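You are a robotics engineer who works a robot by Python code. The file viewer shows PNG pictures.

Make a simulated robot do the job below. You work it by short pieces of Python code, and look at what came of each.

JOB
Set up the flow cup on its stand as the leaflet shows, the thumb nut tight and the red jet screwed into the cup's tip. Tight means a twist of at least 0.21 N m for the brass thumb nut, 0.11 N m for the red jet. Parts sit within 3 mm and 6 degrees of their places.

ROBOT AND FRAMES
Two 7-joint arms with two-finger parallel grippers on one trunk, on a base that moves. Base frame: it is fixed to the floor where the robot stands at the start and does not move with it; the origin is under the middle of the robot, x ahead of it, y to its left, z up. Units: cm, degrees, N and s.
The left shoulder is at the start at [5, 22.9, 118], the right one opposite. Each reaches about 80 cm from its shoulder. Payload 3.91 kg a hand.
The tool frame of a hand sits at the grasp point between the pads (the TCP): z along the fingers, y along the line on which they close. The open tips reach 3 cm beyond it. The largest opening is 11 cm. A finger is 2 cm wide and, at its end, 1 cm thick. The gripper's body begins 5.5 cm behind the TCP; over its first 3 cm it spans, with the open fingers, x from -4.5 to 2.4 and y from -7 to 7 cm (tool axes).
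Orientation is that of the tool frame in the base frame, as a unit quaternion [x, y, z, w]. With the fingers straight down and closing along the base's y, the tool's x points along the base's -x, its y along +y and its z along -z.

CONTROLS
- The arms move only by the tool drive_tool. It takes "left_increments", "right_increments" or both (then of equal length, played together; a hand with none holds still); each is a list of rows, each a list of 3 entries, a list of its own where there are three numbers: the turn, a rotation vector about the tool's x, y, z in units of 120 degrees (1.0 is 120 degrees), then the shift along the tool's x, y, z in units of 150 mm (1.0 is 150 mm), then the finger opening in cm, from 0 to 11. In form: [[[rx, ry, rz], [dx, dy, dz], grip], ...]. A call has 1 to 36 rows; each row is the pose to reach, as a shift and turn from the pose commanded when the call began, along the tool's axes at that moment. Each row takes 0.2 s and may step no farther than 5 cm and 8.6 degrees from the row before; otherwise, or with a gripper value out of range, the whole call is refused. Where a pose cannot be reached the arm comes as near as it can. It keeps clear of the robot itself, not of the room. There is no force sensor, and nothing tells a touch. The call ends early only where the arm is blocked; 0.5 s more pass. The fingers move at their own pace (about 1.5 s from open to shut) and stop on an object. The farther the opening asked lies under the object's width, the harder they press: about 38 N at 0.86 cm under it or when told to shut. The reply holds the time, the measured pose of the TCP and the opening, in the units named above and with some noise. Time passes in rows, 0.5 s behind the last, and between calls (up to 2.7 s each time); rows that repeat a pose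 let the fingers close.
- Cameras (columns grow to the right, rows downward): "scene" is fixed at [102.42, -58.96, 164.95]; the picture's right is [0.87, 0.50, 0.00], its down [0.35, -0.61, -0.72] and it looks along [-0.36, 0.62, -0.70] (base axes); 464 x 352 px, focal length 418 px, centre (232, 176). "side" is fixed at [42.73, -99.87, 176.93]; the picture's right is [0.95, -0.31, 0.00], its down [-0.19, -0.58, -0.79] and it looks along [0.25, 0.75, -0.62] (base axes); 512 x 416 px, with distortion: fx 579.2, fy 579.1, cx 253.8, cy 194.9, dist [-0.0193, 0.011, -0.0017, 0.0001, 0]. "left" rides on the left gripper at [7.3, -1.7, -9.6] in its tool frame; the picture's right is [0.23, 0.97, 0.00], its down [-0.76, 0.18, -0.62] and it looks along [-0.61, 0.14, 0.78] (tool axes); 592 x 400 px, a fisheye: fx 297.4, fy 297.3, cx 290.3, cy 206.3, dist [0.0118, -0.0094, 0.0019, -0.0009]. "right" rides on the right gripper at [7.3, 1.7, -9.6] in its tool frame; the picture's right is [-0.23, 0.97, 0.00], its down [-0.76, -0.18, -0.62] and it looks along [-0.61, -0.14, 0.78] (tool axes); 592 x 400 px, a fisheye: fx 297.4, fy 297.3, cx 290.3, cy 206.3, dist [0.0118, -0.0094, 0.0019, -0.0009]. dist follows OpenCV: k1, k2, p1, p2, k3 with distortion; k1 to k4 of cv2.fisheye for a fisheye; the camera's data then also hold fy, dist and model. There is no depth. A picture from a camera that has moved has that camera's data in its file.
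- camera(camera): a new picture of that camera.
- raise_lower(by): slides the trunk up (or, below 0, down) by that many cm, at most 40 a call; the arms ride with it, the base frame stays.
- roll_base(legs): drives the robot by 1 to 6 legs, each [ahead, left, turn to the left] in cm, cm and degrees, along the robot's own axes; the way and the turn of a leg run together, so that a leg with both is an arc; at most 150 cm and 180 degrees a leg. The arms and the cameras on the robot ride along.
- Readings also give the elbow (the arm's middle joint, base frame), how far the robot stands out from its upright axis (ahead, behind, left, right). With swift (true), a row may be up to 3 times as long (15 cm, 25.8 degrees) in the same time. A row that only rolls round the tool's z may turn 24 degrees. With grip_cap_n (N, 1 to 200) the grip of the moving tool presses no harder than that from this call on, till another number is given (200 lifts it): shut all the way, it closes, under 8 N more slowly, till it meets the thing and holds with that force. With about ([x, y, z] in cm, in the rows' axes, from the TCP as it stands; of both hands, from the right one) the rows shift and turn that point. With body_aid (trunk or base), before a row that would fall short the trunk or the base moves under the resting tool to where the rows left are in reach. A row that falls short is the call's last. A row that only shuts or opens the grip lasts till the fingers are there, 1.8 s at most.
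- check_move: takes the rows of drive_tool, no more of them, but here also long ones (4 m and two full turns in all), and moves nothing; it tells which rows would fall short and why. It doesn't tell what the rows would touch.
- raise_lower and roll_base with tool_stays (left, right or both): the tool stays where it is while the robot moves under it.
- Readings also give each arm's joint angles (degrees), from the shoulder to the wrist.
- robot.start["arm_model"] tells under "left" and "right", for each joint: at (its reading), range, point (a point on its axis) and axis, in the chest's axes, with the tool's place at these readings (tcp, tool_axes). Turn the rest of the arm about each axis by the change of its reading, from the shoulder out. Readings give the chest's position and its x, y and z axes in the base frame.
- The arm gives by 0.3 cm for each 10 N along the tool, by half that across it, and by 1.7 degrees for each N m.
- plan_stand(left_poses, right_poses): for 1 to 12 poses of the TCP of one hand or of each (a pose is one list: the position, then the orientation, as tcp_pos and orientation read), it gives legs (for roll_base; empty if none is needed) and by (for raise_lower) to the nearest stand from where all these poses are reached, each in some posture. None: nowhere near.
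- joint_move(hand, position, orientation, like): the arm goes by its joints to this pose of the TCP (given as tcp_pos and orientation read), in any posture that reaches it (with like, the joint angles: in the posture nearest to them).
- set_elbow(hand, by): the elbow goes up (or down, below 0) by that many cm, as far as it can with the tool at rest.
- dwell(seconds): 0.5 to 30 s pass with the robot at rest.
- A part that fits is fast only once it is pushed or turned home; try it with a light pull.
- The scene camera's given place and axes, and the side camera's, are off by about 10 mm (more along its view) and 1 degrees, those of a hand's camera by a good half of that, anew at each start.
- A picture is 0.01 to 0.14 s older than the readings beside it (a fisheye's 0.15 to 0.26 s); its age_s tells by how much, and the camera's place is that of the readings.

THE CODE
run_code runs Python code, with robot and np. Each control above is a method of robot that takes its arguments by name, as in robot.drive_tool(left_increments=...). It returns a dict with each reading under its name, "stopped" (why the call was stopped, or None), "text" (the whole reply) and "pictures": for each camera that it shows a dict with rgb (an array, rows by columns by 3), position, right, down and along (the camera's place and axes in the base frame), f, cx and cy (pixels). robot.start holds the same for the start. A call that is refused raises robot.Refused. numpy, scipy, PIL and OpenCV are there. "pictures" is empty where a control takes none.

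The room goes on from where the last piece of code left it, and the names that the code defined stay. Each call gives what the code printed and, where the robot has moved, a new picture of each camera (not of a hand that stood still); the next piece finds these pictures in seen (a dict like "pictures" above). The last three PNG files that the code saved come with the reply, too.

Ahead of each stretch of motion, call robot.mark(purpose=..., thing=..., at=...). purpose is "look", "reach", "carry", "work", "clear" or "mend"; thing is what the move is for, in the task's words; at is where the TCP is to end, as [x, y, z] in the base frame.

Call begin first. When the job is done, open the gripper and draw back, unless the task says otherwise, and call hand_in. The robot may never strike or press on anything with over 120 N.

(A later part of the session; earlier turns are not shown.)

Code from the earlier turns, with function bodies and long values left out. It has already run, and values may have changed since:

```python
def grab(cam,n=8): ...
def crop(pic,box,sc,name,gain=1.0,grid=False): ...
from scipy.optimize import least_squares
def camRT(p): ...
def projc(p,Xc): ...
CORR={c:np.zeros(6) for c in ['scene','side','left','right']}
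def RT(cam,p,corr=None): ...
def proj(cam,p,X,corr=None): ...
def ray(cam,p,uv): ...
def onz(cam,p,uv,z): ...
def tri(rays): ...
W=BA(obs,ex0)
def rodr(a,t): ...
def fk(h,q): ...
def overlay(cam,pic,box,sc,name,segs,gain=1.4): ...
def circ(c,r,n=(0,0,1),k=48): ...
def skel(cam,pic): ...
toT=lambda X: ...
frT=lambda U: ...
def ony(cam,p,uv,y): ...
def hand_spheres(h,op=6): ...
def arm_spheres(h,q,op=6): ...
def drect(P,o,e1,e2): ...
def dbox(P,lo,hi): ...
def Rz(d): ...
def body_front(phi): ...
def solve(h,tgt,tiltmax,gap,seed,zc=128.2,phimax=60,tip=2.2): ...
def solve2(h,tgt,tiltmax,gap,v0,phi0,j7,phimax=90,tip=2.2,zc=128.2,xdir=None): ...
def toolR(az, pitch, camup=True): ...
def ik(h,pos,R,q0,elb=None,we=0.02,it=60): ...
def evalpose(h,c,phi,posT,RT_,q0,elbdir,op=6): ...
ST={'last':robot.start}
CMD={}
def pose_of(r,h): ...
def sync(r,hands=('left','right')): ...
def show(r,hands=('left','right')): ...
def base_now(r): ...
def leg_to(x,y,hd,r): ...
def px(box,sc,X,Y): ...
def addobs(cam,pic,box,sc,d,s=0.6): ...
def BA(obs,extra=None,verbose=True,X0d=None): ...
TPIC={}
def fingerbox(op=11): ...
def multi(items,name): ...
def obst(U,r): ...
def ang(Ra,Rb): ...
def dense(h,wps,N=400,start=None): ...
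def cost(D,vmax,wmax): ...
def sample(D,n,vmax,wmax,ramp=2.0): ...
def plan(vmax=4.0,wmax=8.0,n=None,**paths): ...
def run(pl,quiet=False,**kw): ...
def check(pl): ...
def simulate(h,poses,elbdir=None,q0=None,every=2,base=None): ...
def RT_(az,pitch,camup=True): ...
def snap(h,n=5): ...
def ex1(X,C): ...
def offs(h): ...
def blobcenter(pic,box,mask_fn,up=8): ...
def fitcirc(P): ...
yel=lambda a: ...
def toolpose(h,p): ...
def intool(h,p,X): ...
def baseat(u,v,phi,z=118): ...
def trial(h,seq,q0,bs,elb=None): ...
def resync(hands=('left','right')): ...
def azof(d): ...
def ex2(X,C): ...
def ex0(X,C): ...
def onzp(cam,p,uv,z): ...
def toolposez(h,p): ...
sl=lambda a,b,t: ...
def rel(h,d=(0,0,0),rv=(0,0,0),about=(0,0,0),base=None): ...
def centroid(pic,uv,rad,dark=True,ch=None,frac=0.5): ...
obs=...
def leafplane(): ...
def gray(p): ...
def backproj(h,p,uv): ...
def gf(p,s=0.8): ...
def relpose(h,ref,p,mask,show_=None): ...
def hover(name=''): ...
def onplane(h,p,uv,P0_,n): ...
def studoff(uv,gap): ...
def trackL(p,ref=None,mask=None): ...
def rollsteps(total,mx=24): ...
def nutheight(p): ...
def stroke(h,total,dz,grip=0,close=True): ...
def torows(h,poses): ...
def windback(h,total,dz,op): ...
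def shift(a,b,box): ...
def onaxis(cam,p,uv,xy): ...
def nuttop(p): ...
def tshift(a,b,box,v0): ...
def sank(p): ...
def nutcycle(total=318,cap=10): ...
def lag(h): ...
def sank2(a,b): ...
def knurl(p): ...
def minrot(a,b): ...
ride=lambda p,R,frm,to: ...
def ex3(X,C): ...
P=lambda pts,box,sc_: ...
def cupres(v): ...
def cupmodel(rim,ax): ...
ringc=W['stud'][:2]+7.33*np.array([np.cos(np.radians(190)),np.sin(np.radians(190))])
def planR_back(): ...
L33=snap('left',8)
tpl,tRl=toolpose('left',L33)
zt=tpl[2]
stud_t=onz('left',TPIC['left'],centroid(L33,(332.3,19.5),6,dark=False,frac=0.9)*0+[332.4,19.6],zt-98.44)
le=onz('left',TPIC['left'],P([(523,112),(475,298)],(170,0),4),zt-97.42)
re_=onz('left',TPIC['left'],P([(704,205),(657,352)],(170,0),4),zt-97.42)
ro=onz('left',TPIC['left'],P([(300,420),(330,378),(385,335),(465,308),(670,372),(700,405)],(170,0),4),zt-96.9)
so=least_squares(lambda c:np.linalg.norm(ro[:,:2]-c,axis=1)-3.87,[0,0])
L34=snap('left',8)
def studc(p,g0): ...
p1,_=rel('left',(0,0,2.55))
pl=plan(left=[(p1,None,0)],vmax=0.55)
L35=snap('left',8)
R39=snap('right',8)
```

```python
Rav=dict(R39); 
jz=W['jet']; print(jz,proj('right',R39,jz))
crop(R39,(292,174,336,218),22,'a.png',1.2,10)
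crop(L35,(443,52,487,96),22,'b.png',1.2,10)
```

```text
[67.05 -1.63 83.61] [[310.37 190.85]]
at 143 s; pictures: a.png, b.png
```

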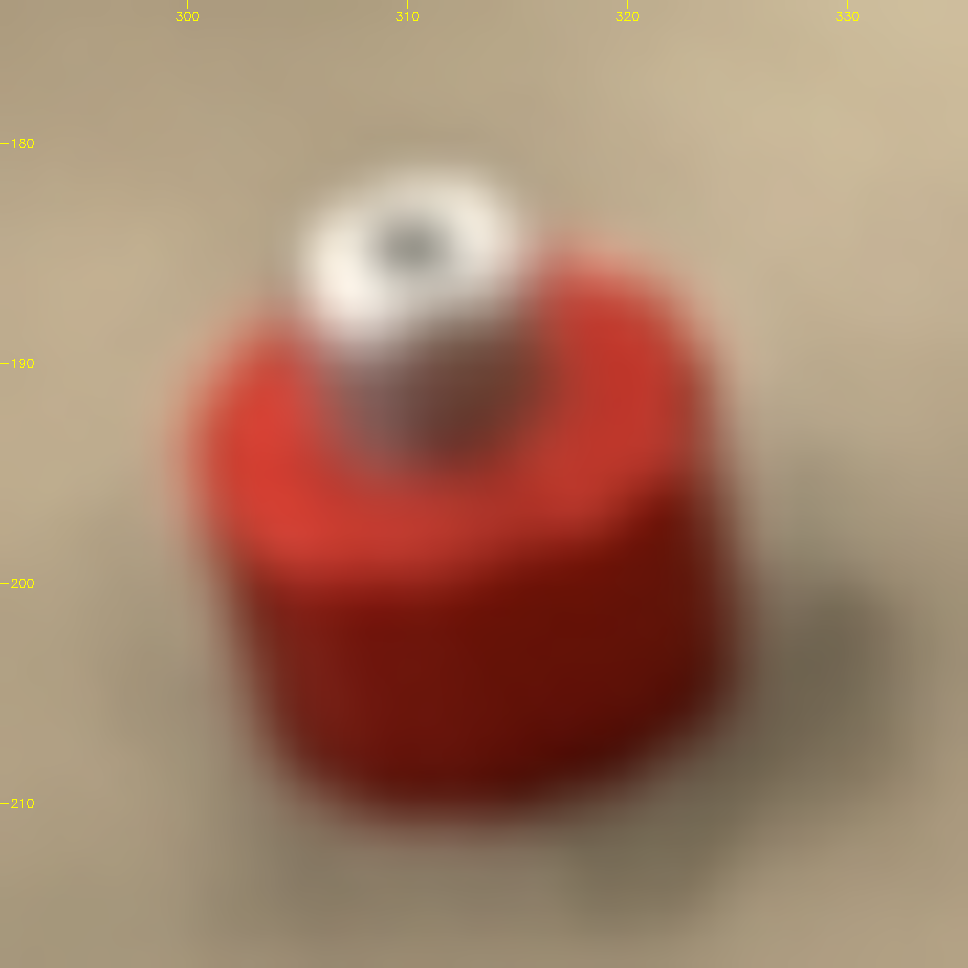

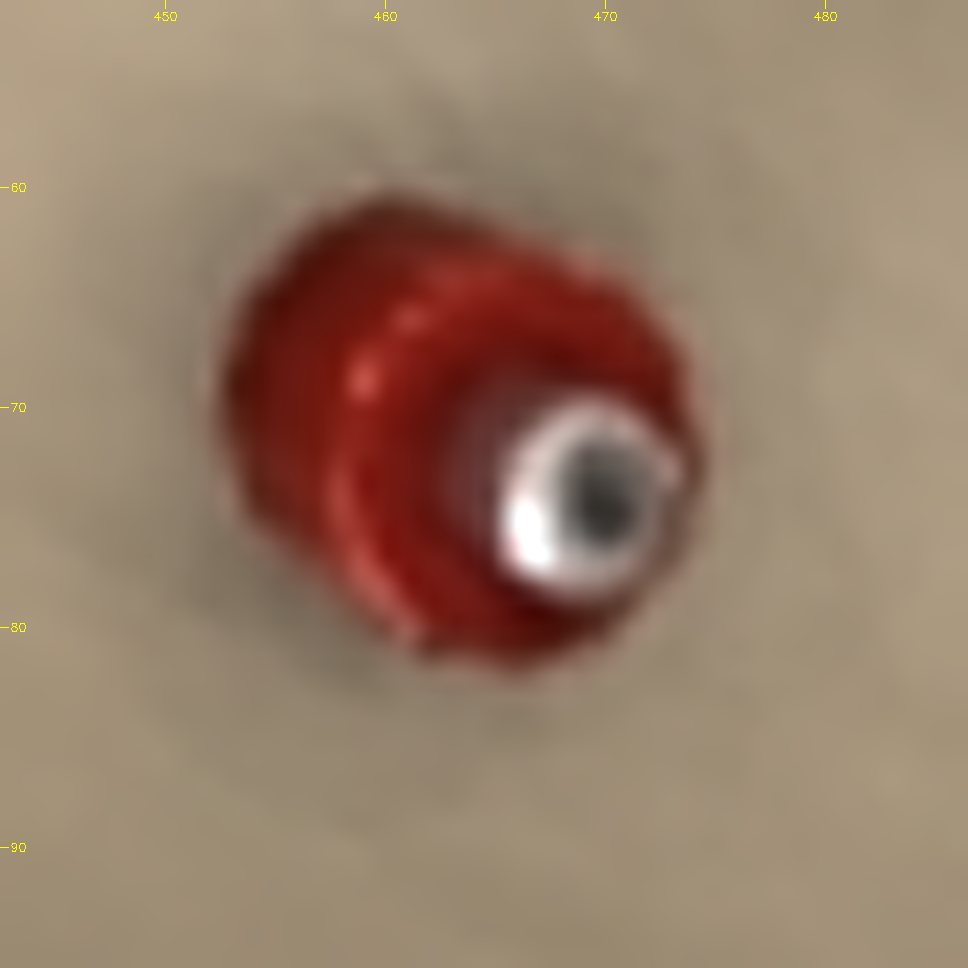

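```python
p,R,_=CMD['left']; rows=[(p+[0,0,0.55],R,9.0),(p+[0,0,0.65],R,9.6)]
RLj=RT_(55,90); hv=np.r_[W['jet'][:2],88.3]
sv=list(CMD['left']); CMD['left']=list(rows[-1])
rows+=plan(left=[(p+[0,0,3.8],None,9.6),(frT([11.5,36,104]),sl(R,RLj,0.45),6),(hv+[0,0,8],RLj,3),(hv,RLj,2.6)],vmax=3.5,wmax=7)['left']; CMD['left']=sv
simulate('left',rows,every=2)
t=robot.check_move(left_increments=torows('left',rows))['text']; print(t)
if 'every row is in reach' in t:
    robot.mark(purpose='reach',thing='red jet',at=np.r_[W['jet'][:2],86.1].tolist())
    r=run({'left':rows}); L36=snap('left',10); R40=snap('right',10)
    multi([(L36,(250,100,350,220),6,1.2),(R40,(265,110,355,220),6,1.2)],'a.png')
    crop(R40,(70,0,330,230),4,'b.png',1.1,10)
```

```text
0 [  8.  46. 101.] [ 88.  23. -85. 102. -91.  94.  61.] 0.0 {'stand': 0.1} [ -7.  72. 118.]
2 [  8.  46. 102.] [ 89.  23. -85. 102. -90.  95.  61.] 0.0 {'stand': 1.0} [ -7.  72. 118.]
4 [  8.  45. 104.] [ 92.  20. -83.  99. -87.  97.  69.] 0.0 {'stand': 2.8} [ -6.  71. 119.]
6 [ 11.  38. 104.] [ 92.   8. -84.  88. -88.  96.  82.] 0.0 {'stand': 2.5} [ -4.  65. 120.]
8 [ 12.  34. 103.] [ 92.  -1. -85.  78. -89.  95.  95.] 0.0 {'stand': 4.8} [ -2.  60. 120.]
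10 [ 14.  31. 100.] [ 89.  -7. -88.  70. -91.  92. 107.] 0.0 {'stand': 8.0} [ -2.  57. 118.]
12 [14. 30. 95.] [ 85. -10. -91.  67. -95.  88. 117.] 0.0 {'stand': 6.3} [ -2.  55. 115.]
14 [14. 30. 89.] [ 79. -11. -95.  63. -98.  82. 115.] 0.0 {'table': 4.9, 'stand': 3.4} [ -2.  55. 112.]
15 [14. 30. 88.] [ 78. -11. -96.  63. -99.  82. 115.] 0.0 {'table': 4.1, 'stand': 3.4} [ -3.  54. 112.]
every row is in reach
t 147.1 stopped None chest [22.14, -10.49, 118.46] base [21.92, -10.34, 27.4]
left [67.15 -1.61 88.38] err [0.1  0.02 0.08] rot err(tool) [0.1  0.06 0.31] open 2.73 q [78.4, -10.9, -96.0, 62.6, -98.5, 81.7, 114.6] elbT [ -2.44  53.99 112.05]
cam in tool [ 7.29 -1.69 -9.68] in cmd [ 7.35 -1.55 -9.77]
cam in tool [ 7.09  1.58 -9.63] in cmd [ 7.3   1.49 -9.69]
at 147 s; pictures: scene, right, left, side, a.png, b.png
```

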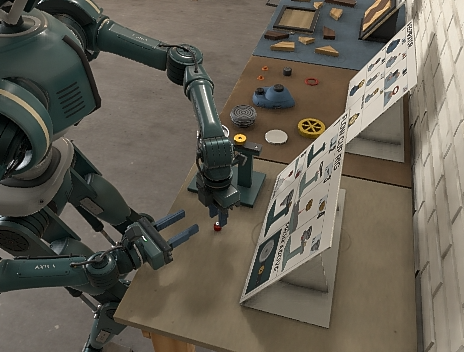

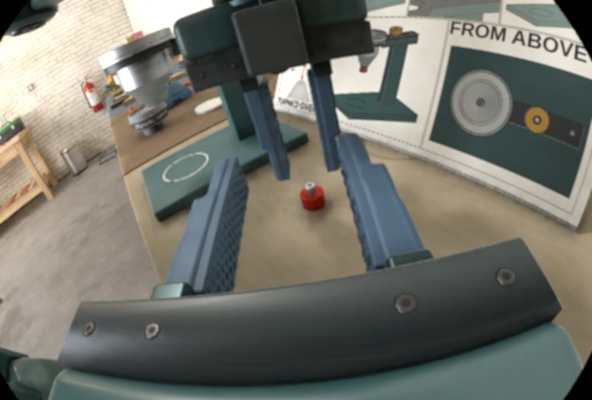

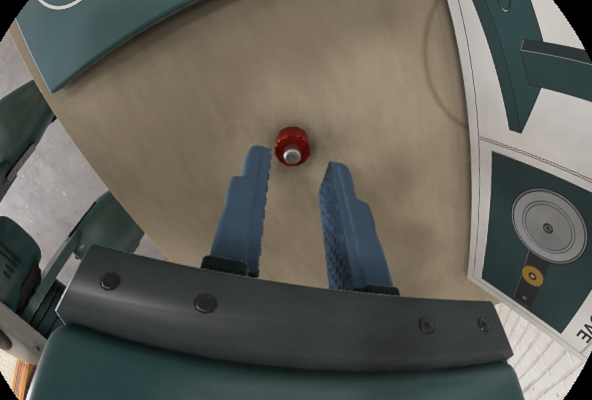

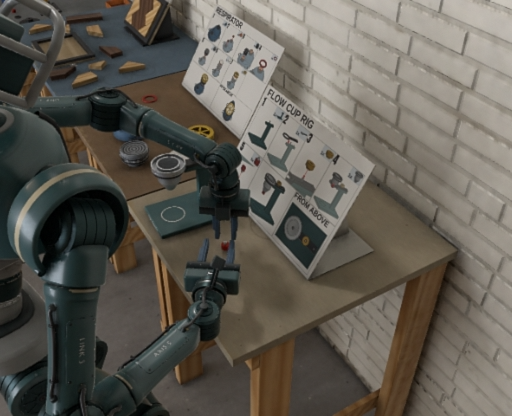

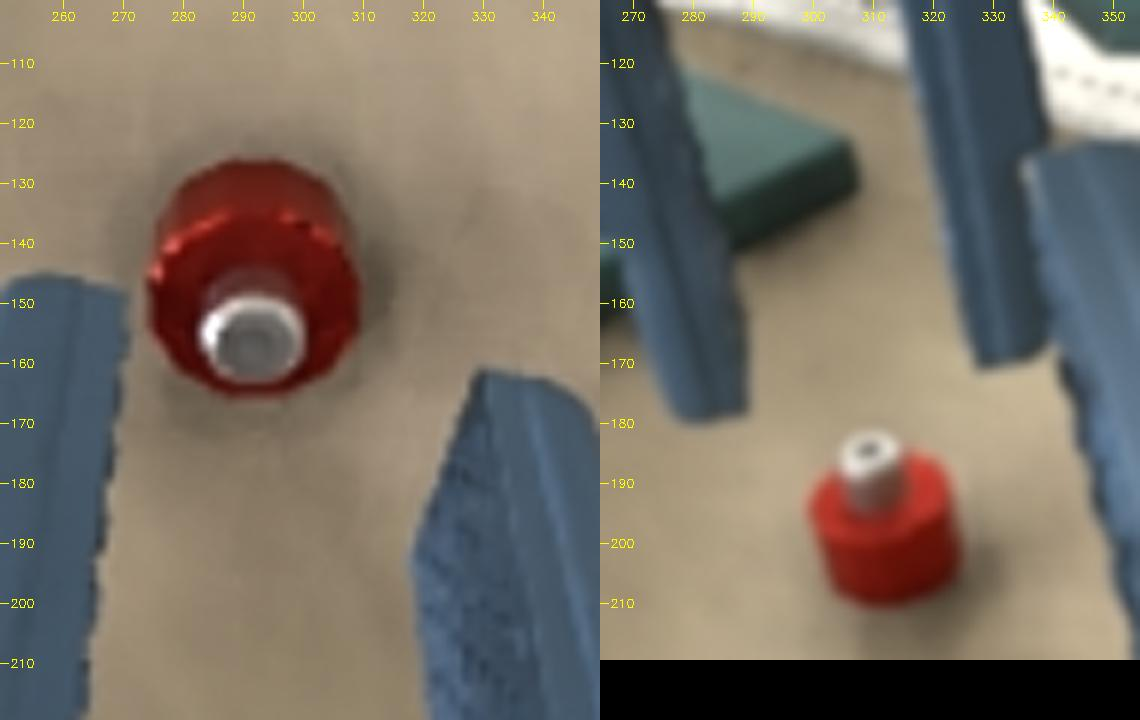

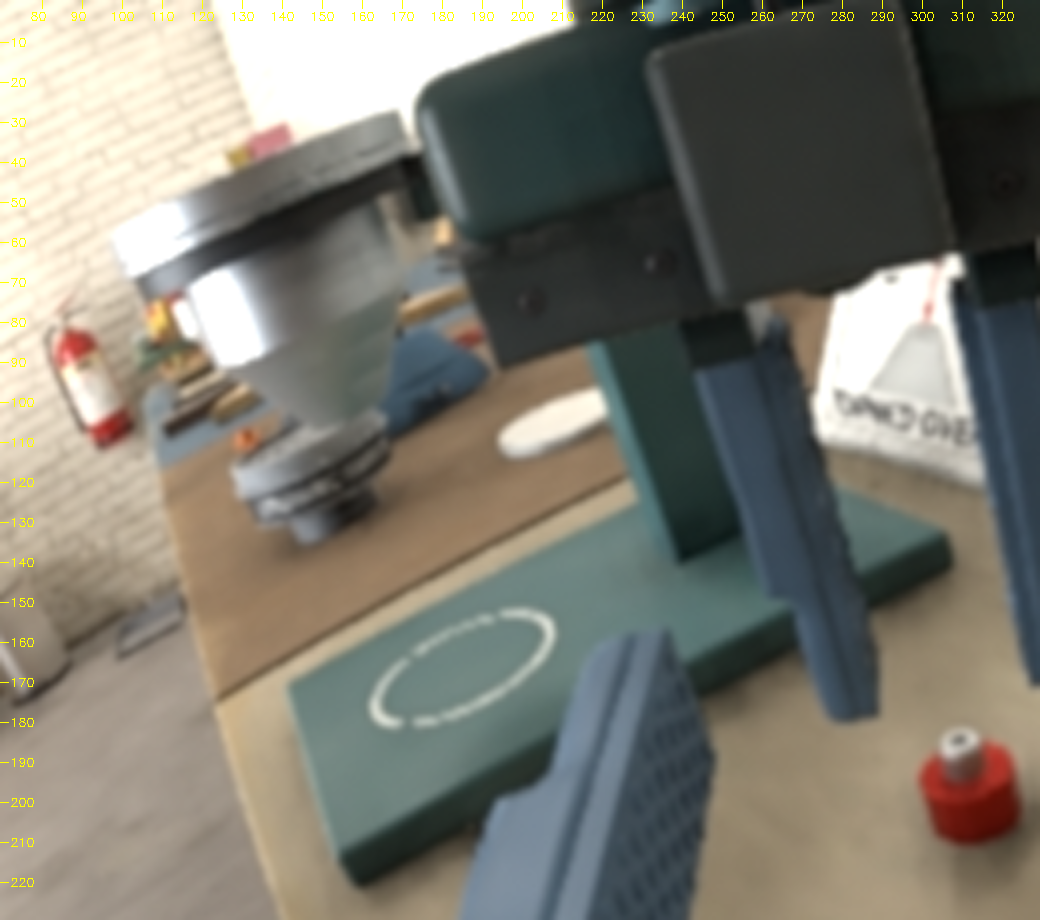

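```python
addobs('right',R40,(70,0),4,dict(circ=(465,666),bFL=(288,683),bNL=(336,852),bNR=(945,532),tFF=(216,704)),0.7)
obs+=[('right',R40,'jet',(309.6,184.9),0.4),('left',L36,'jet',(291.5,156.6),0.6),('left',L35,'jet',(469.9,74.2),0.5),('left',L35,'stud',(343.2,23.2),0.6),('left',L33,'stud',(332.4,19.6),0.6)]
obs+=[('left',L33,'jet',tuple(centroid(L33,(453.5,66),2)),0.6)] if False else []
BA(obs,ex3,verbose=['jet','stud','circ','spA','bNL'])
print(R40['nz'],L36['nz'],L35['nz'],L33['nz'])
tpl,tRl=toolposez('left',L36); print('jet top in left tool',(W['jet']-tpl)@tRl)
hw=ST['last']['left_opening']/2+0.09
cor=np.array([tpl+tRl@np.array([-0.95,s_*hw,3]) for s_ in(-1,1)]); uvc=np.array([(289.3,178.3),(327.3,170.7)])
print(proj('right',R40,cor,CORR['right']+R40['nz'])-uvc)
so=least_squares(lambda v:np.r_[(proj('right',R40,cor,CORR['right']+R40['nz']+np.r_[0,0,0,v])-uvc).ravel()/0.5,v/0.2],np.zeros(3))
Rt=dict(R40); c=CORR['right'].copy(); CORR['right']=c+R40['nz']+np.r_[0,0,0,so.x]; r1=ray('right',R40,(309.6,184.9)); CORR['right']=c
c=CORR['left'].copy(); CORR['left']=c+L36['nz']; r2=ray('left',L36,(291.5,156.6)); CORR['left']=c
JT=(tri([r1,r2])-tpl)@tRl; print(so.x,'jet top by fingertips',JT)
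hd=blobcenter(L36,(268,120,315,172),lambda a:(a[...,0]>2.2*a[...,1])&(a[...,0]>45)); hd=hd[hd[:,1]>148]
for dz in (0.7,0.8): print(fitcirc(onz('left',TPIC['left'],hd,JT[2]+dz)))
```

```text
scene [ 0.52  0.81 -0.03 -0.02  0.33 -0.21] +- [0.17 0.21 0.15 0.4  0.32 0.19]
side [ 0.05 -0.48 -0.67  0.13  0.16 -0.95] +- [0.18 0.15 0.12 0.38 0.45 0.31]
left [-0.15  0.25 -0.45 -0.51 -0.19 -0.16] +- [0.1  0.09 0.1  0.03 0.03 0.04]
right [-0.66  0.5   0.15 -0.05 -0.29  0.6 ] +- [0.12 0.11 0.09 0.04 0.03 0.05]
jet [66.98 -1.59 83.8 ] +- [0.04 0.05 0.07] [('sc', [-0.0, 0.3]), ('si', [-0.1, 0.3]), ('ri', [0.0, 0.4]), ('le', [-0.4, 0.8]), ('le', [0.4, -0.1]), ('ri', [0.5, -0.7]), ('le', [0.1, 0.2]), ('ri', [-0.1, 0.1]), ('le', [0.4, -0.5]), ('ri', [-0.1, -0.1]), ('ri', [-0.6, 0.4]), ('ri', [-0.3, 0.3]), ('le', [0.5, -0.5]), ('le', [-0.3, 0.3])]
stud [64.43 14.26 98.58] +- [0.04 0.05 0.08] [('sc', [-0.3, 0.7]), ('si', [-0.4, 1.0]), ('le', [0.4, 0.1]), ('le', [0.2, -0.4]), ('ri', [0.4, -0.4]), ('le', [0.4, -0.0]), ('le', [0.4, -0.3])]
circ [57.28 12.92 83.15] +- [0.06 0.06 0.08] [('sc', [-0.1, 0.2]), ('si', [0.2, 0.7]), ('ri', [-0.3, 0.9]), ('le', [0.5, -0.4]), ('le', [0.2, -0.6]), ('le', [0.4, -0.5]), ('ri', [0.3, 0.3]), ('ri', [-0.4, 0.5])]
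spA [ 64.03 -23.61  81.76] +- [0.06 0.07 0.08] [('ri', [0.0, -0.0]), ('le', [0.2, 0.1]), ('ri', [-0.1, -0.1]), ('le', [-0.3, -0.0]), ('ri', [0.1, 0.0]), ('si', [0.2, 0.2])]
bNL [53.12  5.69 83.19] +- [0.06 0.07 0.09] [('sc', [0.1, -0.2]), ('si', [0.1, -0.5]), ('le', [0.0, -0.3]), ('le', [0.1, -0.6]), ('le', [0.6, -0.2]), ('ri', [0.6, 0.2])]
[-0.06  0.04  0.01 -0.01  0.09  0.03] [ 0.07  0.07  0.01  0.17 -0.14 -0.01] [-0.05 -0.02  0.03  0.08  0.02  0.02] [ 0.04  0.05  0.03  0.11 -0.04 -0.04]
jet top in left tool [-0.12 -0.12  4.66]
[[-0.88 -0.96]
 [-0.94 -0.55]]
[-0.07 -0.06  0.01] jet top by fingertips [-0.1  -0.15  4.56]
(array([-0.09, -0.12]), np.float64(0.9601490976850073))
(array([-0.14, -0.11]), np.float64(0.9666406122918263))
at 147 s; pictures: none, as the robot has not moved
```

```python
g,_=rel('left',(-0.11,-0.13,2.17)); R=CMD['left'][1]
pl=plan(left=[(g,None,2.2)],vmax=0.9); pl['left'].append((g,R,0))
r=run(pl,grip_cap_n=22); L37=snap('left',10); R41=snap('right',10)
multi([(L37,(250,120,350,220),6,1.3),(R41,(265,120,355,220),6,1.2)],'a.png')
```

```text
t 149.2 stopped None chest [22.14, -10.49, 118.46] base [21.92, -10.35, 27.4]
left [67.08 -1.77 86.17] err [ 0.2  -0.09  0.04] rot err(tool) [ 0.32 -0.06 -0.04] open 1.76 q [76.1, -11.5, -97.5, 61.1, -99.7, 79.7, 114.5] elbT [ -2.86  53.85 111.25]
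cam in tool [ 7.31 -1.87 -9.55] in cmd [ 7.31 -1.61 -9.59]
cam in tool [ 7.09  1.61 -9.62] in cmd [ 7.3   1.48 -9.68]
at 149 s; pictures: scene, left, side, a.png
```

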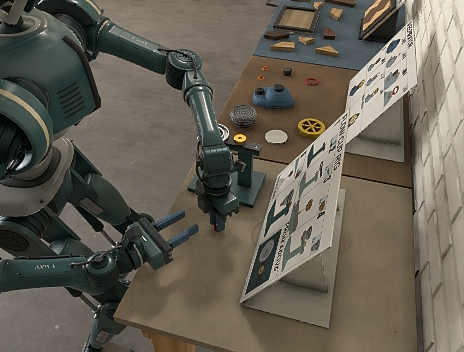

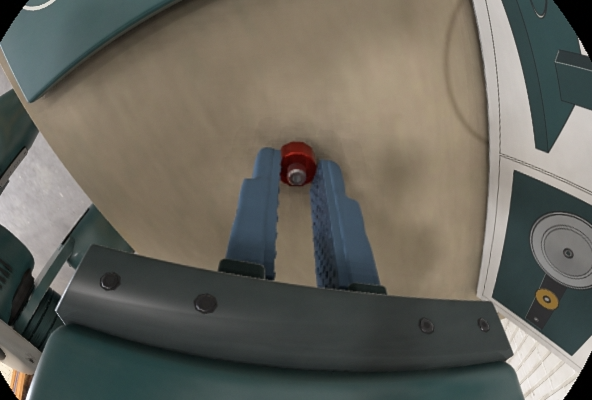

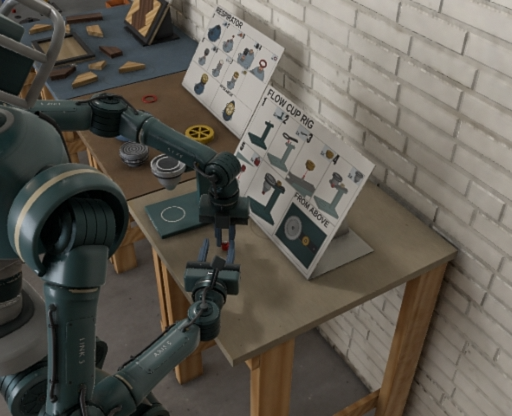

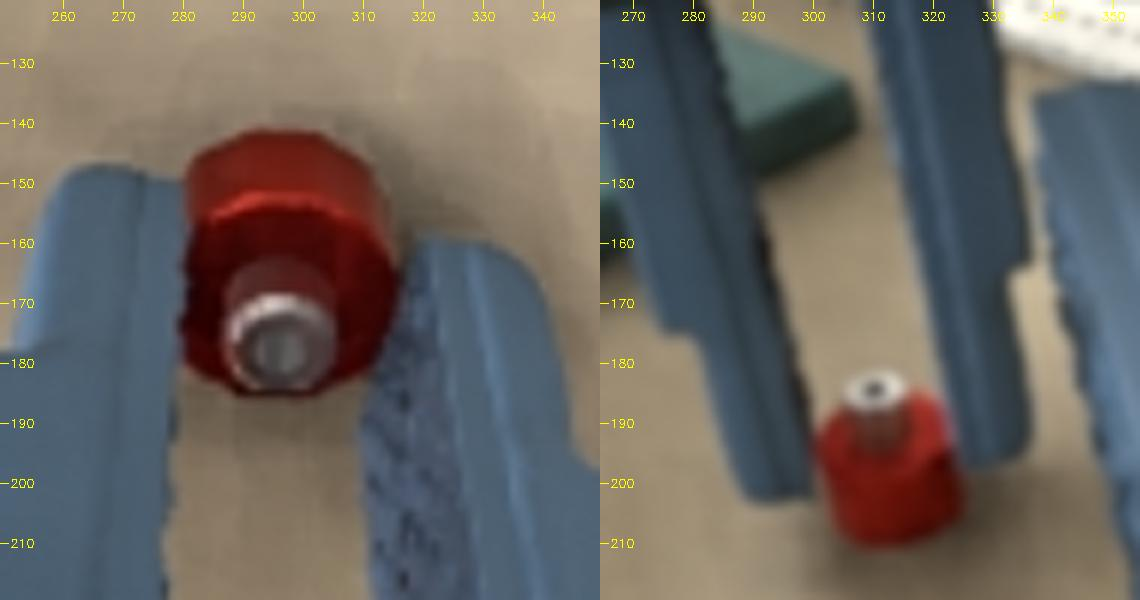

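```python
import inspect
L38=snap('left',6); R42=snap('right',6)
crop(L38,(0,0,592,400),2,'a.png',1.2,50)
crop(R42,(0,0,592,400),2,'b.png',1.2,50)
print(proj('right',R42,np.array([W['jet']])), proj('left',L38,np.array([W['jet']])))
```

```text
cam in tool [ 7.31 -1.87 -9.55] in cmd [ 7.31 -1.61 -9.59]
cam in tool [ 7.09  1.61 -9.62] in cmd [ 7.3   1.48 -9.68]
[[309.61 186.79]] [[300.25 175.17]]
at 149 s; pictures: a.png, b.png
```

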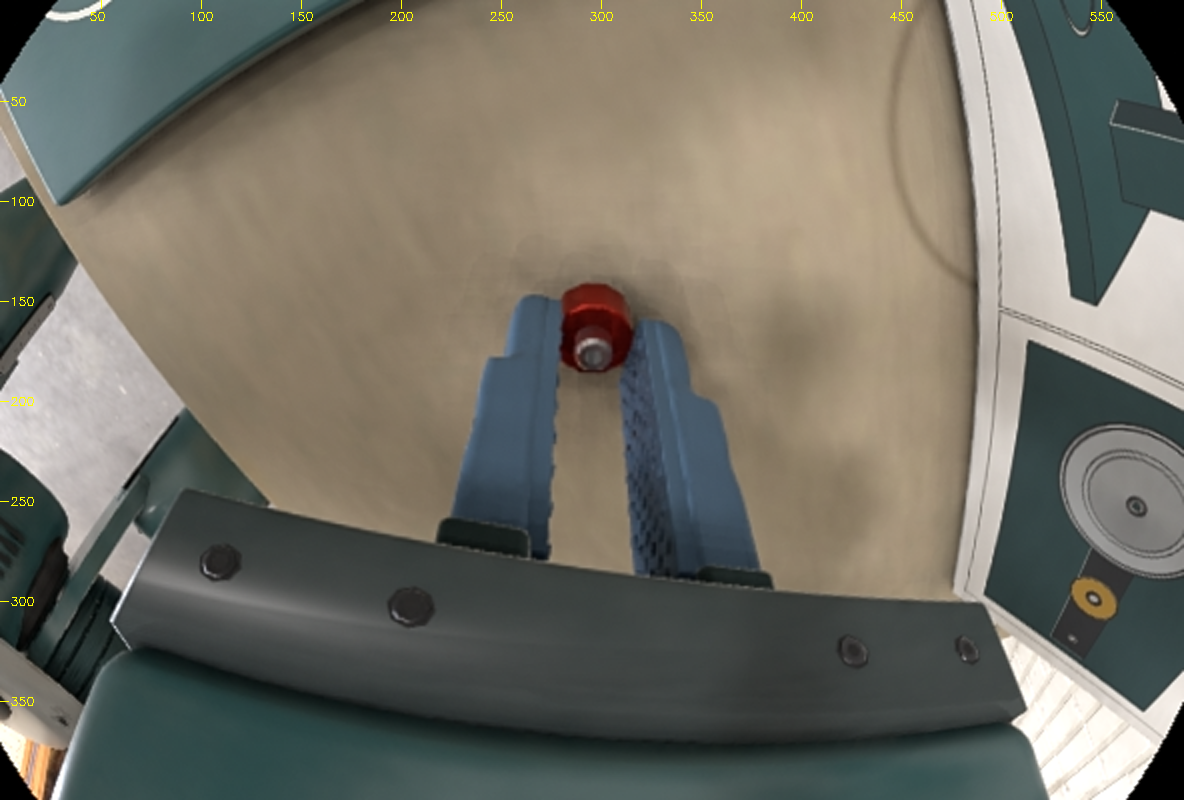

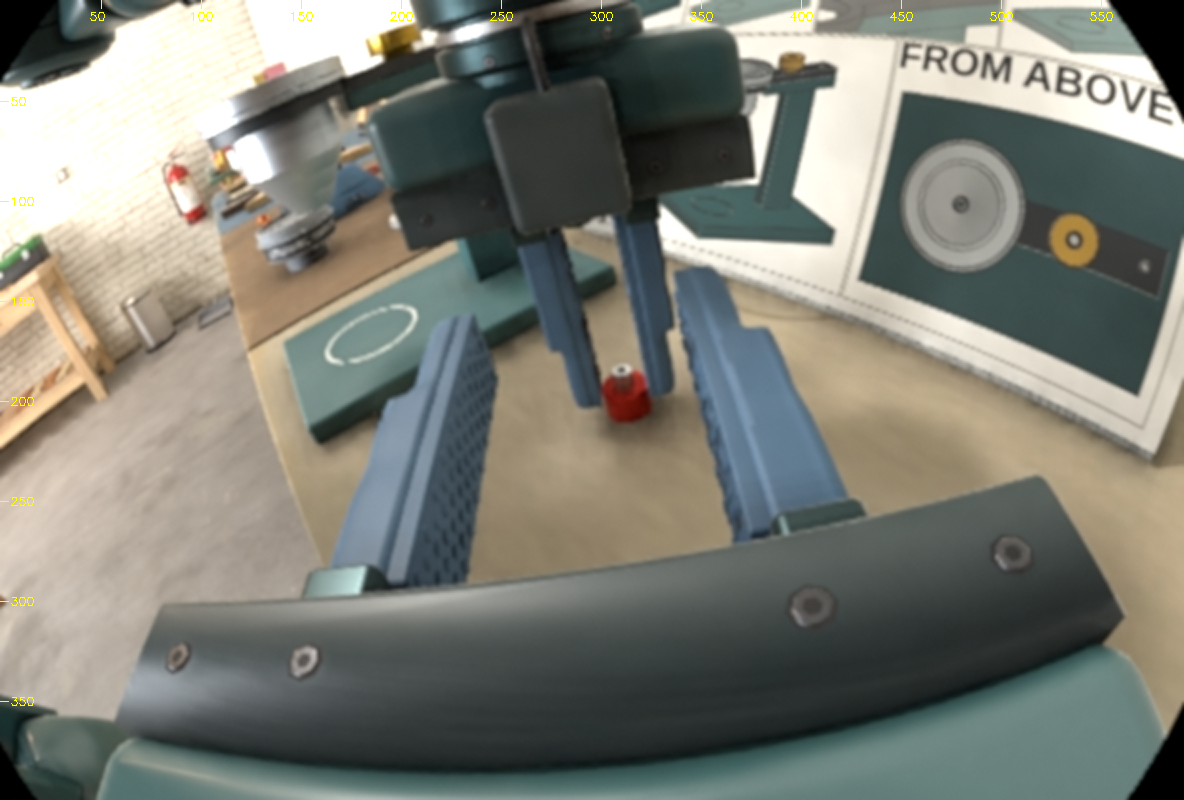

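```python
multi([(L38,(245,130,350,210),6,1.3),(R42,(275,160,350,220),8,1.3)],'a.png')
print(onz('left',TPIC['left'],(297,176),2.3), onz('left',TPIC['left'],(297,176),2.5))
```

```text
[0.16 0.05 2.3 ] [0.04 0.08 2.5 ]
at 149 s; pictures: a.png
```

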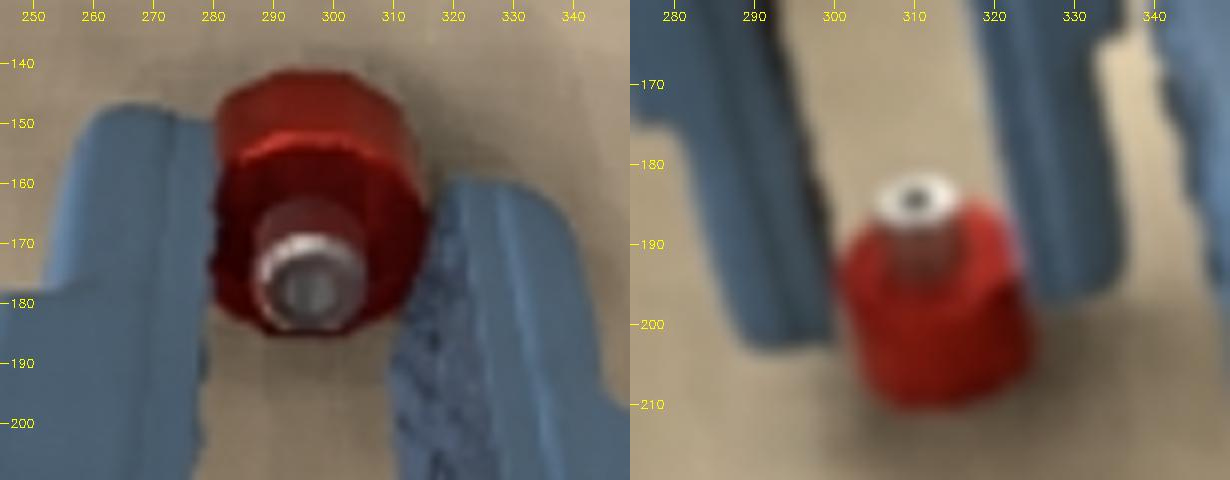

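```python
p,R,g=CMD['left']
robot.mark(purpose='mend',thing='red jet',at=(p+[0,0,0.3]).round(2).tolist())
p2=p+np.array([0,0,0.3])
r=run({'left':[(p,R,2.5),(p2,R,2.5),(p2,R,2.5),(p2,R,0)]},grip_cap_n=22)
L39=snap('left',6); R43=snap('right',6)
multi([(L39,(245,120,350,210),6,1.3),(R43,(275,150,350,220),8,1.3)],'a.png')
print(lag('left'))
```

```text
t 151.4 stopped None chest [22.14, -10.49, 118.46] base [21.92, -10.35, 27.4]
left [66.87 -1.63 86.63] err [-0.01  0.05  0.2 ] rot err(tool) [ 0.32 -0.06 -0.04] open 0.74 q [76.5, -11.1, -97.2, 61.7, -99.5, 80.0, 114.8] elbT [ -2.72  54.17 111.35]
cam in tool [ 7.28 -1.81 -9.57] in cmd [ 7.33 -1.8  -9.77]
cam in tool [ 7.1   1.61 -9.61] in cmd [ 7.3   1.48 -9.68]
('z', np.float64(86.63), np.float64(86.68), 'cmd', np.float64(86.43), 'roll lag', np.float64(-0.04), np.float64(-0.06), 'open', 0.74, 'q', [76.5, -11.1, -97.2, 61.7, -99.5, 80.0, 114.8])
at 151 s; pictures: scene, left, side, a.png
```

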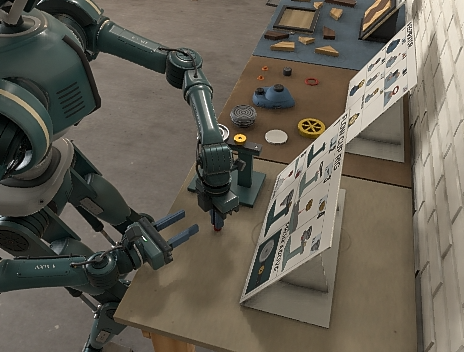

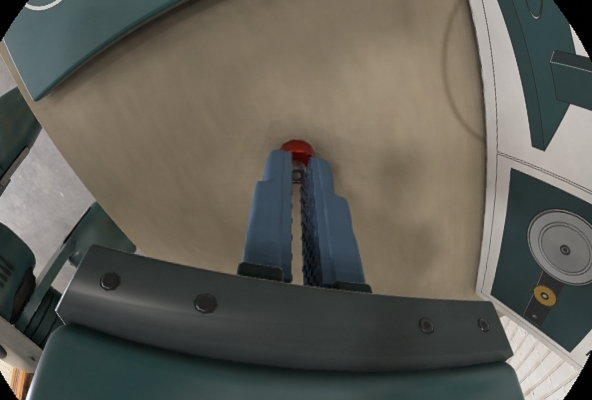

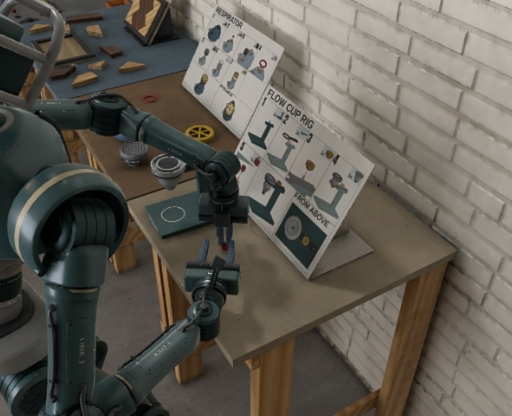

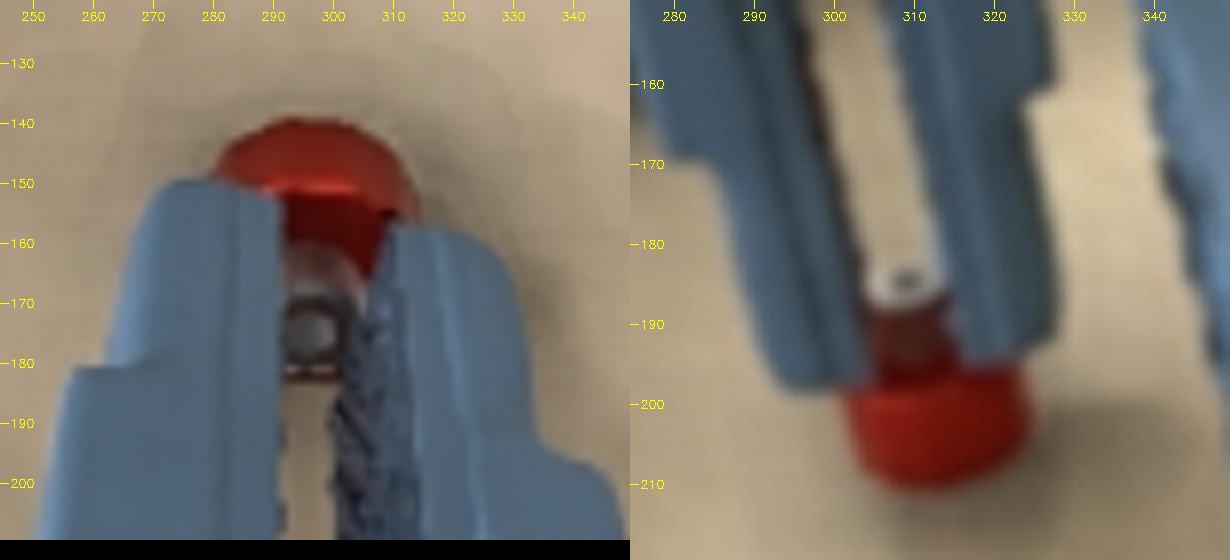

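```python
pr,Rr=offs('right'); pl_,Rl=offs('left')
print(pr,pl_)
J=onz('right',R43,(309.1,184.4),83.8); print('jet by right',J, 'in right tool',Rr.T@(J-pr))
J2=onz('left',L39,(296.3,174.0),83.8); print('jet by left',J2,'in left tool',Rl.T@(J2-pl_))
print(tri([('right',R43,(309.1,184.4)),('left',L39,(296.3,174.0))]) if True else '')
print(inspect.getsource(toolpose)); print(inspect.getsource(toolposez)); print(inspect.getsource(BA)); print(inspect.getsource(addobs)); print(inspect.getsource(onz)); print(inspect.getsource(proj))
```

```text
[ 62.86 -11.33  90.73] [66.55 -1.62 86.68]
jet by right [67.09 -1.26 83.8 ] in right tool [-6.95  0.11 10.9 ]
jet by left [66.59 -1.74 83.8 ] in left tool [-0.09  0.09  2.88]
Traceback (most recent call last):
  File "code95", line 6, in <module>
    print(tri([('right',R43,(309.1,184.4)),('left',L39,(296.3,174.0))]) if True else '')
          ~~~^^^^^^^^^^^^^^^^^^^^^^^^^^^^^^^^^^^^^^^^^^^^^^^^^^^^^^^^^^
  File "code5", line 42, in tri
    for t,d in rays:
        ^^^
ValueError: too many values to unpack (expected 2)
at 151 s; pictures: none, as the robot has not moved
```

```python
pL,RL,_=CMD['left']; pR,RR,gR=CMD['right']
pL2=pL+[0,0,8.85]; pR2=pR+RR@np.array([0,0.1,8.6])
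robot.mark(purpose='carry',thing='red jet',at=pL2.round(2).tolist())
fl=[0.08,0.28,0.55,0.8,0.95,1,1,1,1]; fr=[0,0.03,0.12,0.3,0.52,0.74,0.9,0.98,1]
rowsL=[(pL+(pL2-pL)*f,RL,0) for f in fl]
rowsR=[(pR+(pR2-pR)*f,RR,4.5-1.0*f) for f in fr]
print(robot.check_move(left_increments=torows('left',rowsL),right_increments=torows('right',rowsR))['text'][:400])
r=run({'left':rowsL,'right':rowsR})
L40=snap('left',6); R44=snap('right',6)
crop(R44,(0,0,592,400),2,'b.png',1.2,50)
multi([(L40,(235,110,365,220),5,1.3),(R44,(240,100,370,210),5,1.3)],'a.png')
```

```text
every row is in reach
t 153.8 stopped None chest [22.14, -10.49, 118.46] base [21.92, -10.35, 27.4]
left [67.09 -1.86 95.44] err [ 0.21 -0.18  0.16] rot err(tool) [ 0.16 -0.03 -0.04] open 0.74 q [85.0, -9.8, -91.2, 66.7, -94.4, 87.8, 116.9] elbT [ -2.07  54.97 115.7 ]
right [66.18 -3.44 90.64] err [-0.24 -0.01  0.14] rot err(tool) [ 0.11 -0.27  0.18] open 3.55 q [-15.8, 24.2, -9.8, 115.2, -80.4, 22.3, -78.6] elbT [-23.59  -3.27  90.33]
cam in tool [ 7.27 -1.74 -9.56] in cmd [ 7.19 -1.46 -9.72]
cam in tool [ 7.29  1.7  -9.63] in cmd [ 7.47  1.53 -9.69]
at 154 s; pictures: scene, right, left, side, b.png, a.png
```

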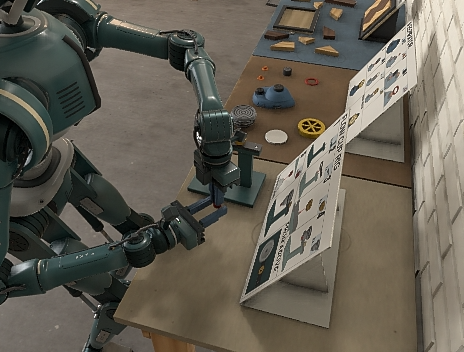

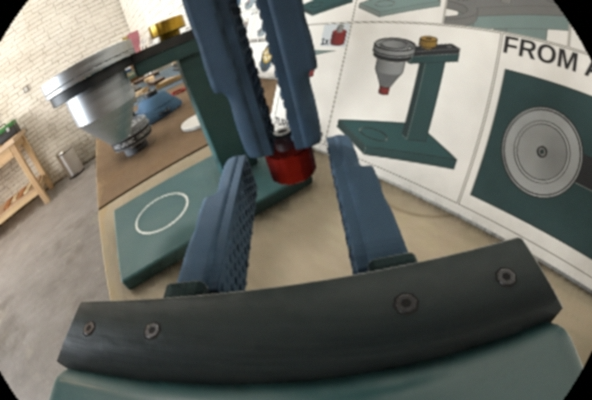

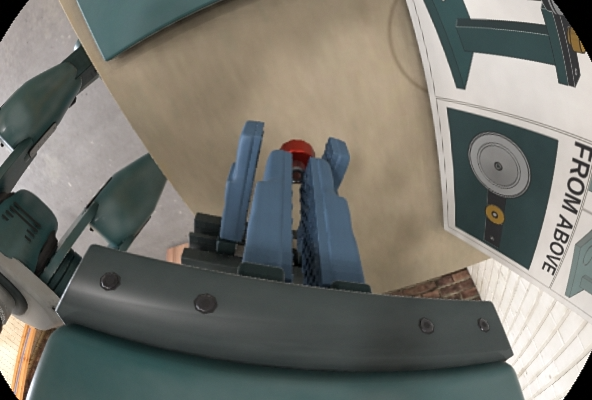

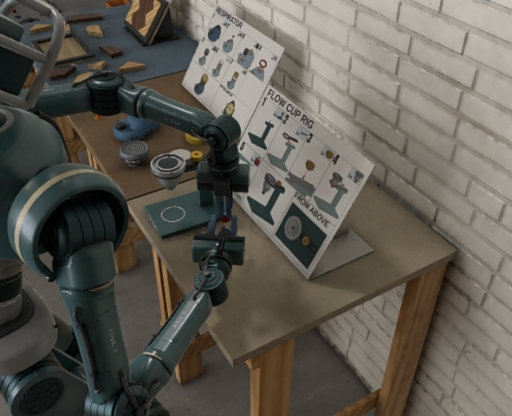

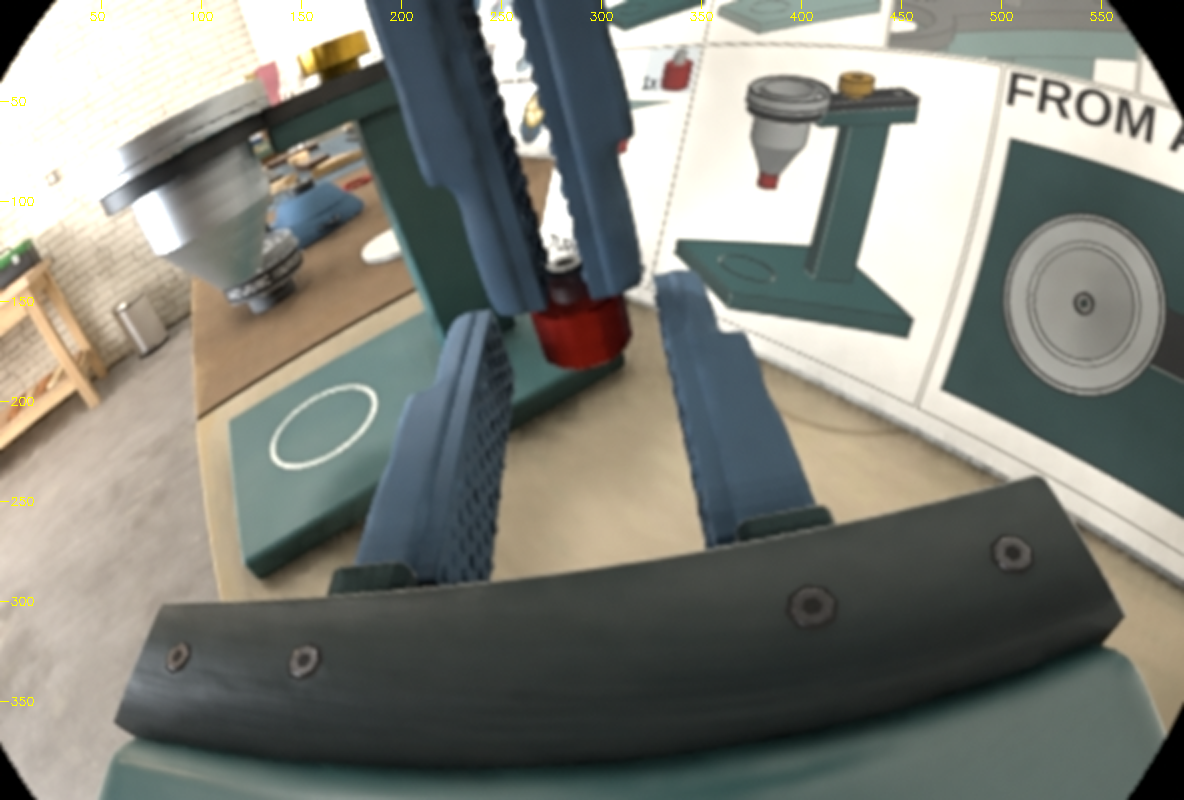

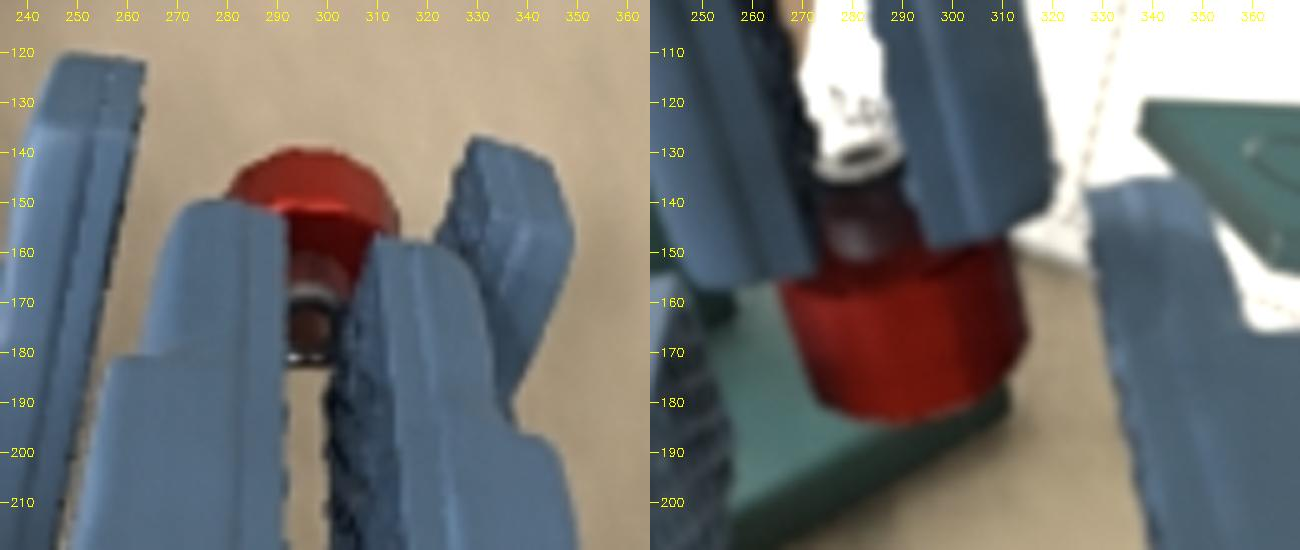

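```python
from scipy.optimize import least_squares
Rrel=CMD['left'][1].T@CMD['right'][1]  # right axes in left frame
TL,TR=TPIC['left'],TPIC['right']
def res(x):
    t=x[:3]; w=x[3]; jz=x[4]; jx=x[5]; out=[]
    # right finger tip inner corners seen by left cam
    pts=np.array([[w,-1.775,3.0],[-w,-1.775,3.0],[w,1.775,3.0],[-w,1.775,3.0]])
    uv=proj('left',TL,pts@Rrel.T+t)
    out+=list((uv-np.array([[261,136.5],[263.5,122],[327,154],[329.5,137]])).ravel()*np.array([1,1,1,1,0.3,0.3,1,1]))
    Jl=np.array([jx,0.05,jz])
    out+=list((proj('left',TL,Jl[None])[0]-[296.3,174.2]))
    Jr=Rrel.T@(Jl-t)
    out+=list((proj('right',TR,Jr[None])[0]-[281,131]))
    # head bottom near edge
    B=Jr+np.array([-2.0,0,-1.0])
    out+=[proj('right',TR,B[None])[0][1]-183.3]
    return out
t0=CMD['left'][1].T@(CMD['right'][0]-CMD['left'][0])
s=least_squares(res,np.r_[t0,0.9,2.8,0.0]); print(t0,s.x,np.round(s.fun,1))
t=s.x[:3]; Jl=np.array([s.x[5],0.05,s.x[4]]); Jr=Rrel.T@(Jl-t); print('jet top in right tool',Jr)
def jetmodel(top,ax):
    top=np.array(top,float); ax=np.array(ax,float)
    e1=np.cross(ax,[0.3,0.9,0.1]); e1/=np.linalg.norm(e1); e2=np.cross(ax,e1); a=np.linspace(0,2*np.pi,49)
    C=lambda c,r: c+r*(np.outer(np.cos(a),e1)+np.outer(np.sin(a),e2))
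    return [(C(top,0.45),(0,255,0)),(C(top-0.78*ax,0.45),(0,255,0)),(C(top-0.78*ax,1.0),(255,255,0)),(C(top-2.0*ax,1.0),(255,255,0))]
fing=lambda o:[(np.array([[1,sg*o/2,-3],[1,sg*o/2,3],[-1,sg*o/2,3],[-1,sg*o/2,-3]]),(0,255,255)) for sg in (-1,1)]
R44t=dict(TR); R44t['rgb']=R44['rgb']
overlay('right',R44t,(220,100,370,210),7,'a.png',jetmodel(Jr,[1,0,0])+fing(3.55),1.4)
```

```text
[-1.79  0.23  4.78] [-1.82 -0.16  4.47  0.89  2.34  0.22] [ 1.   0.1  1.3  0.6  1.5 -0.6 -1.3 -0.2  1.   0.3  1.3 -0.7  0.6]
jet top in right tool [2.13 0.21 2.04]
at 154 s; pictures: a.png
```

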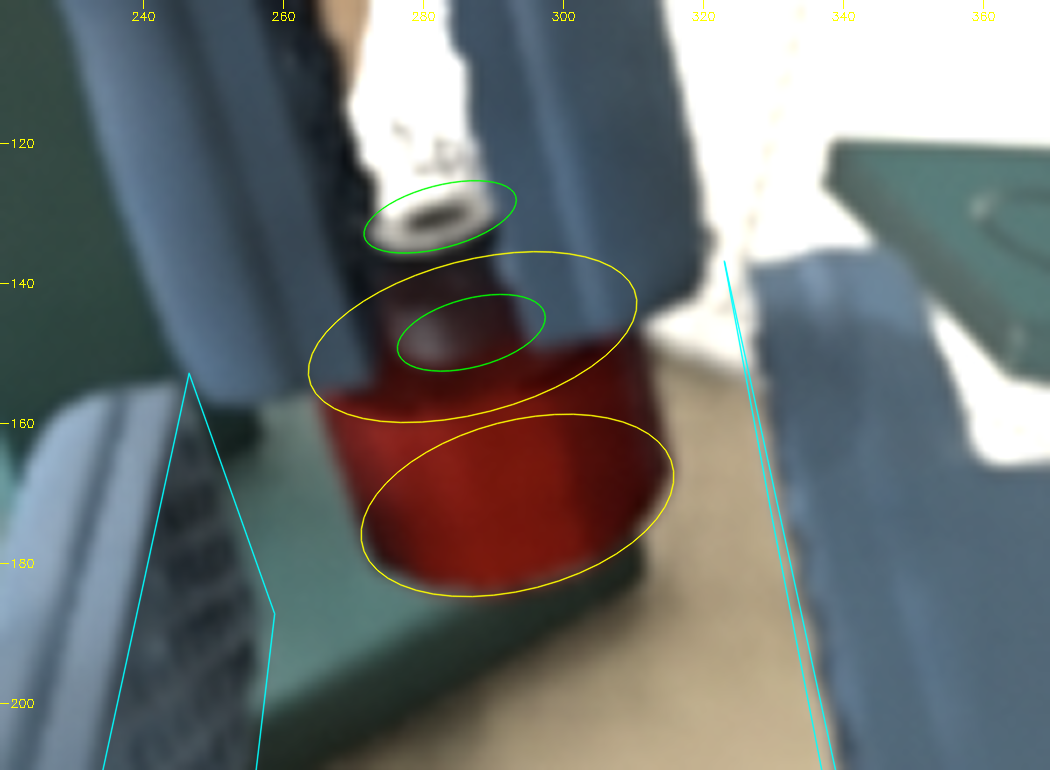

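```python
pR,RR,gR=CMD['right']; pR2=pR+RR@np.array([0.03,0.18,0])
robot.mark(purpose='reach',thing='red jet',at=pR2.round(2).tolist())
r=run({'right':[(pR2,RR,3.0),(pR2,RR,2.6),(pR2,RR,0)]},grip_cap_n=200)
L41=snap('left',6); R45=snap('right',6)
multi([(L41,(235,110,365,220),5,1.3),(R45,(225,100,355,210),5,1.3)],'a.png')
print(r['left_opening'],r['right_opening'])
```

```text
t 154.8 stopped None chest [22.13, -10.48, 118.46] base [21.92, -10.35, 27.4]
right [66.35 -3.51 90.63] err [-0.23 -0.01  0.1 ] rot err(tool) [-0.07 -0.07  0.05] open 1.75 q [-15.6, 24.0, -9.7, 115.0, -80.2, 22.3, -79.0] elbT [-23.72  -3.24  90.61]
cam in tool [ 7.27 -1.74 -9.56] in cmd [ 7.19 -1.49 -9.74]
cam in tool [ 7.24  1.71 -9.54] in cmd [ 7.35  1.5  -9.64]
0.74 1.75
at 155 s; pictures: scene, right, side, a.png
```

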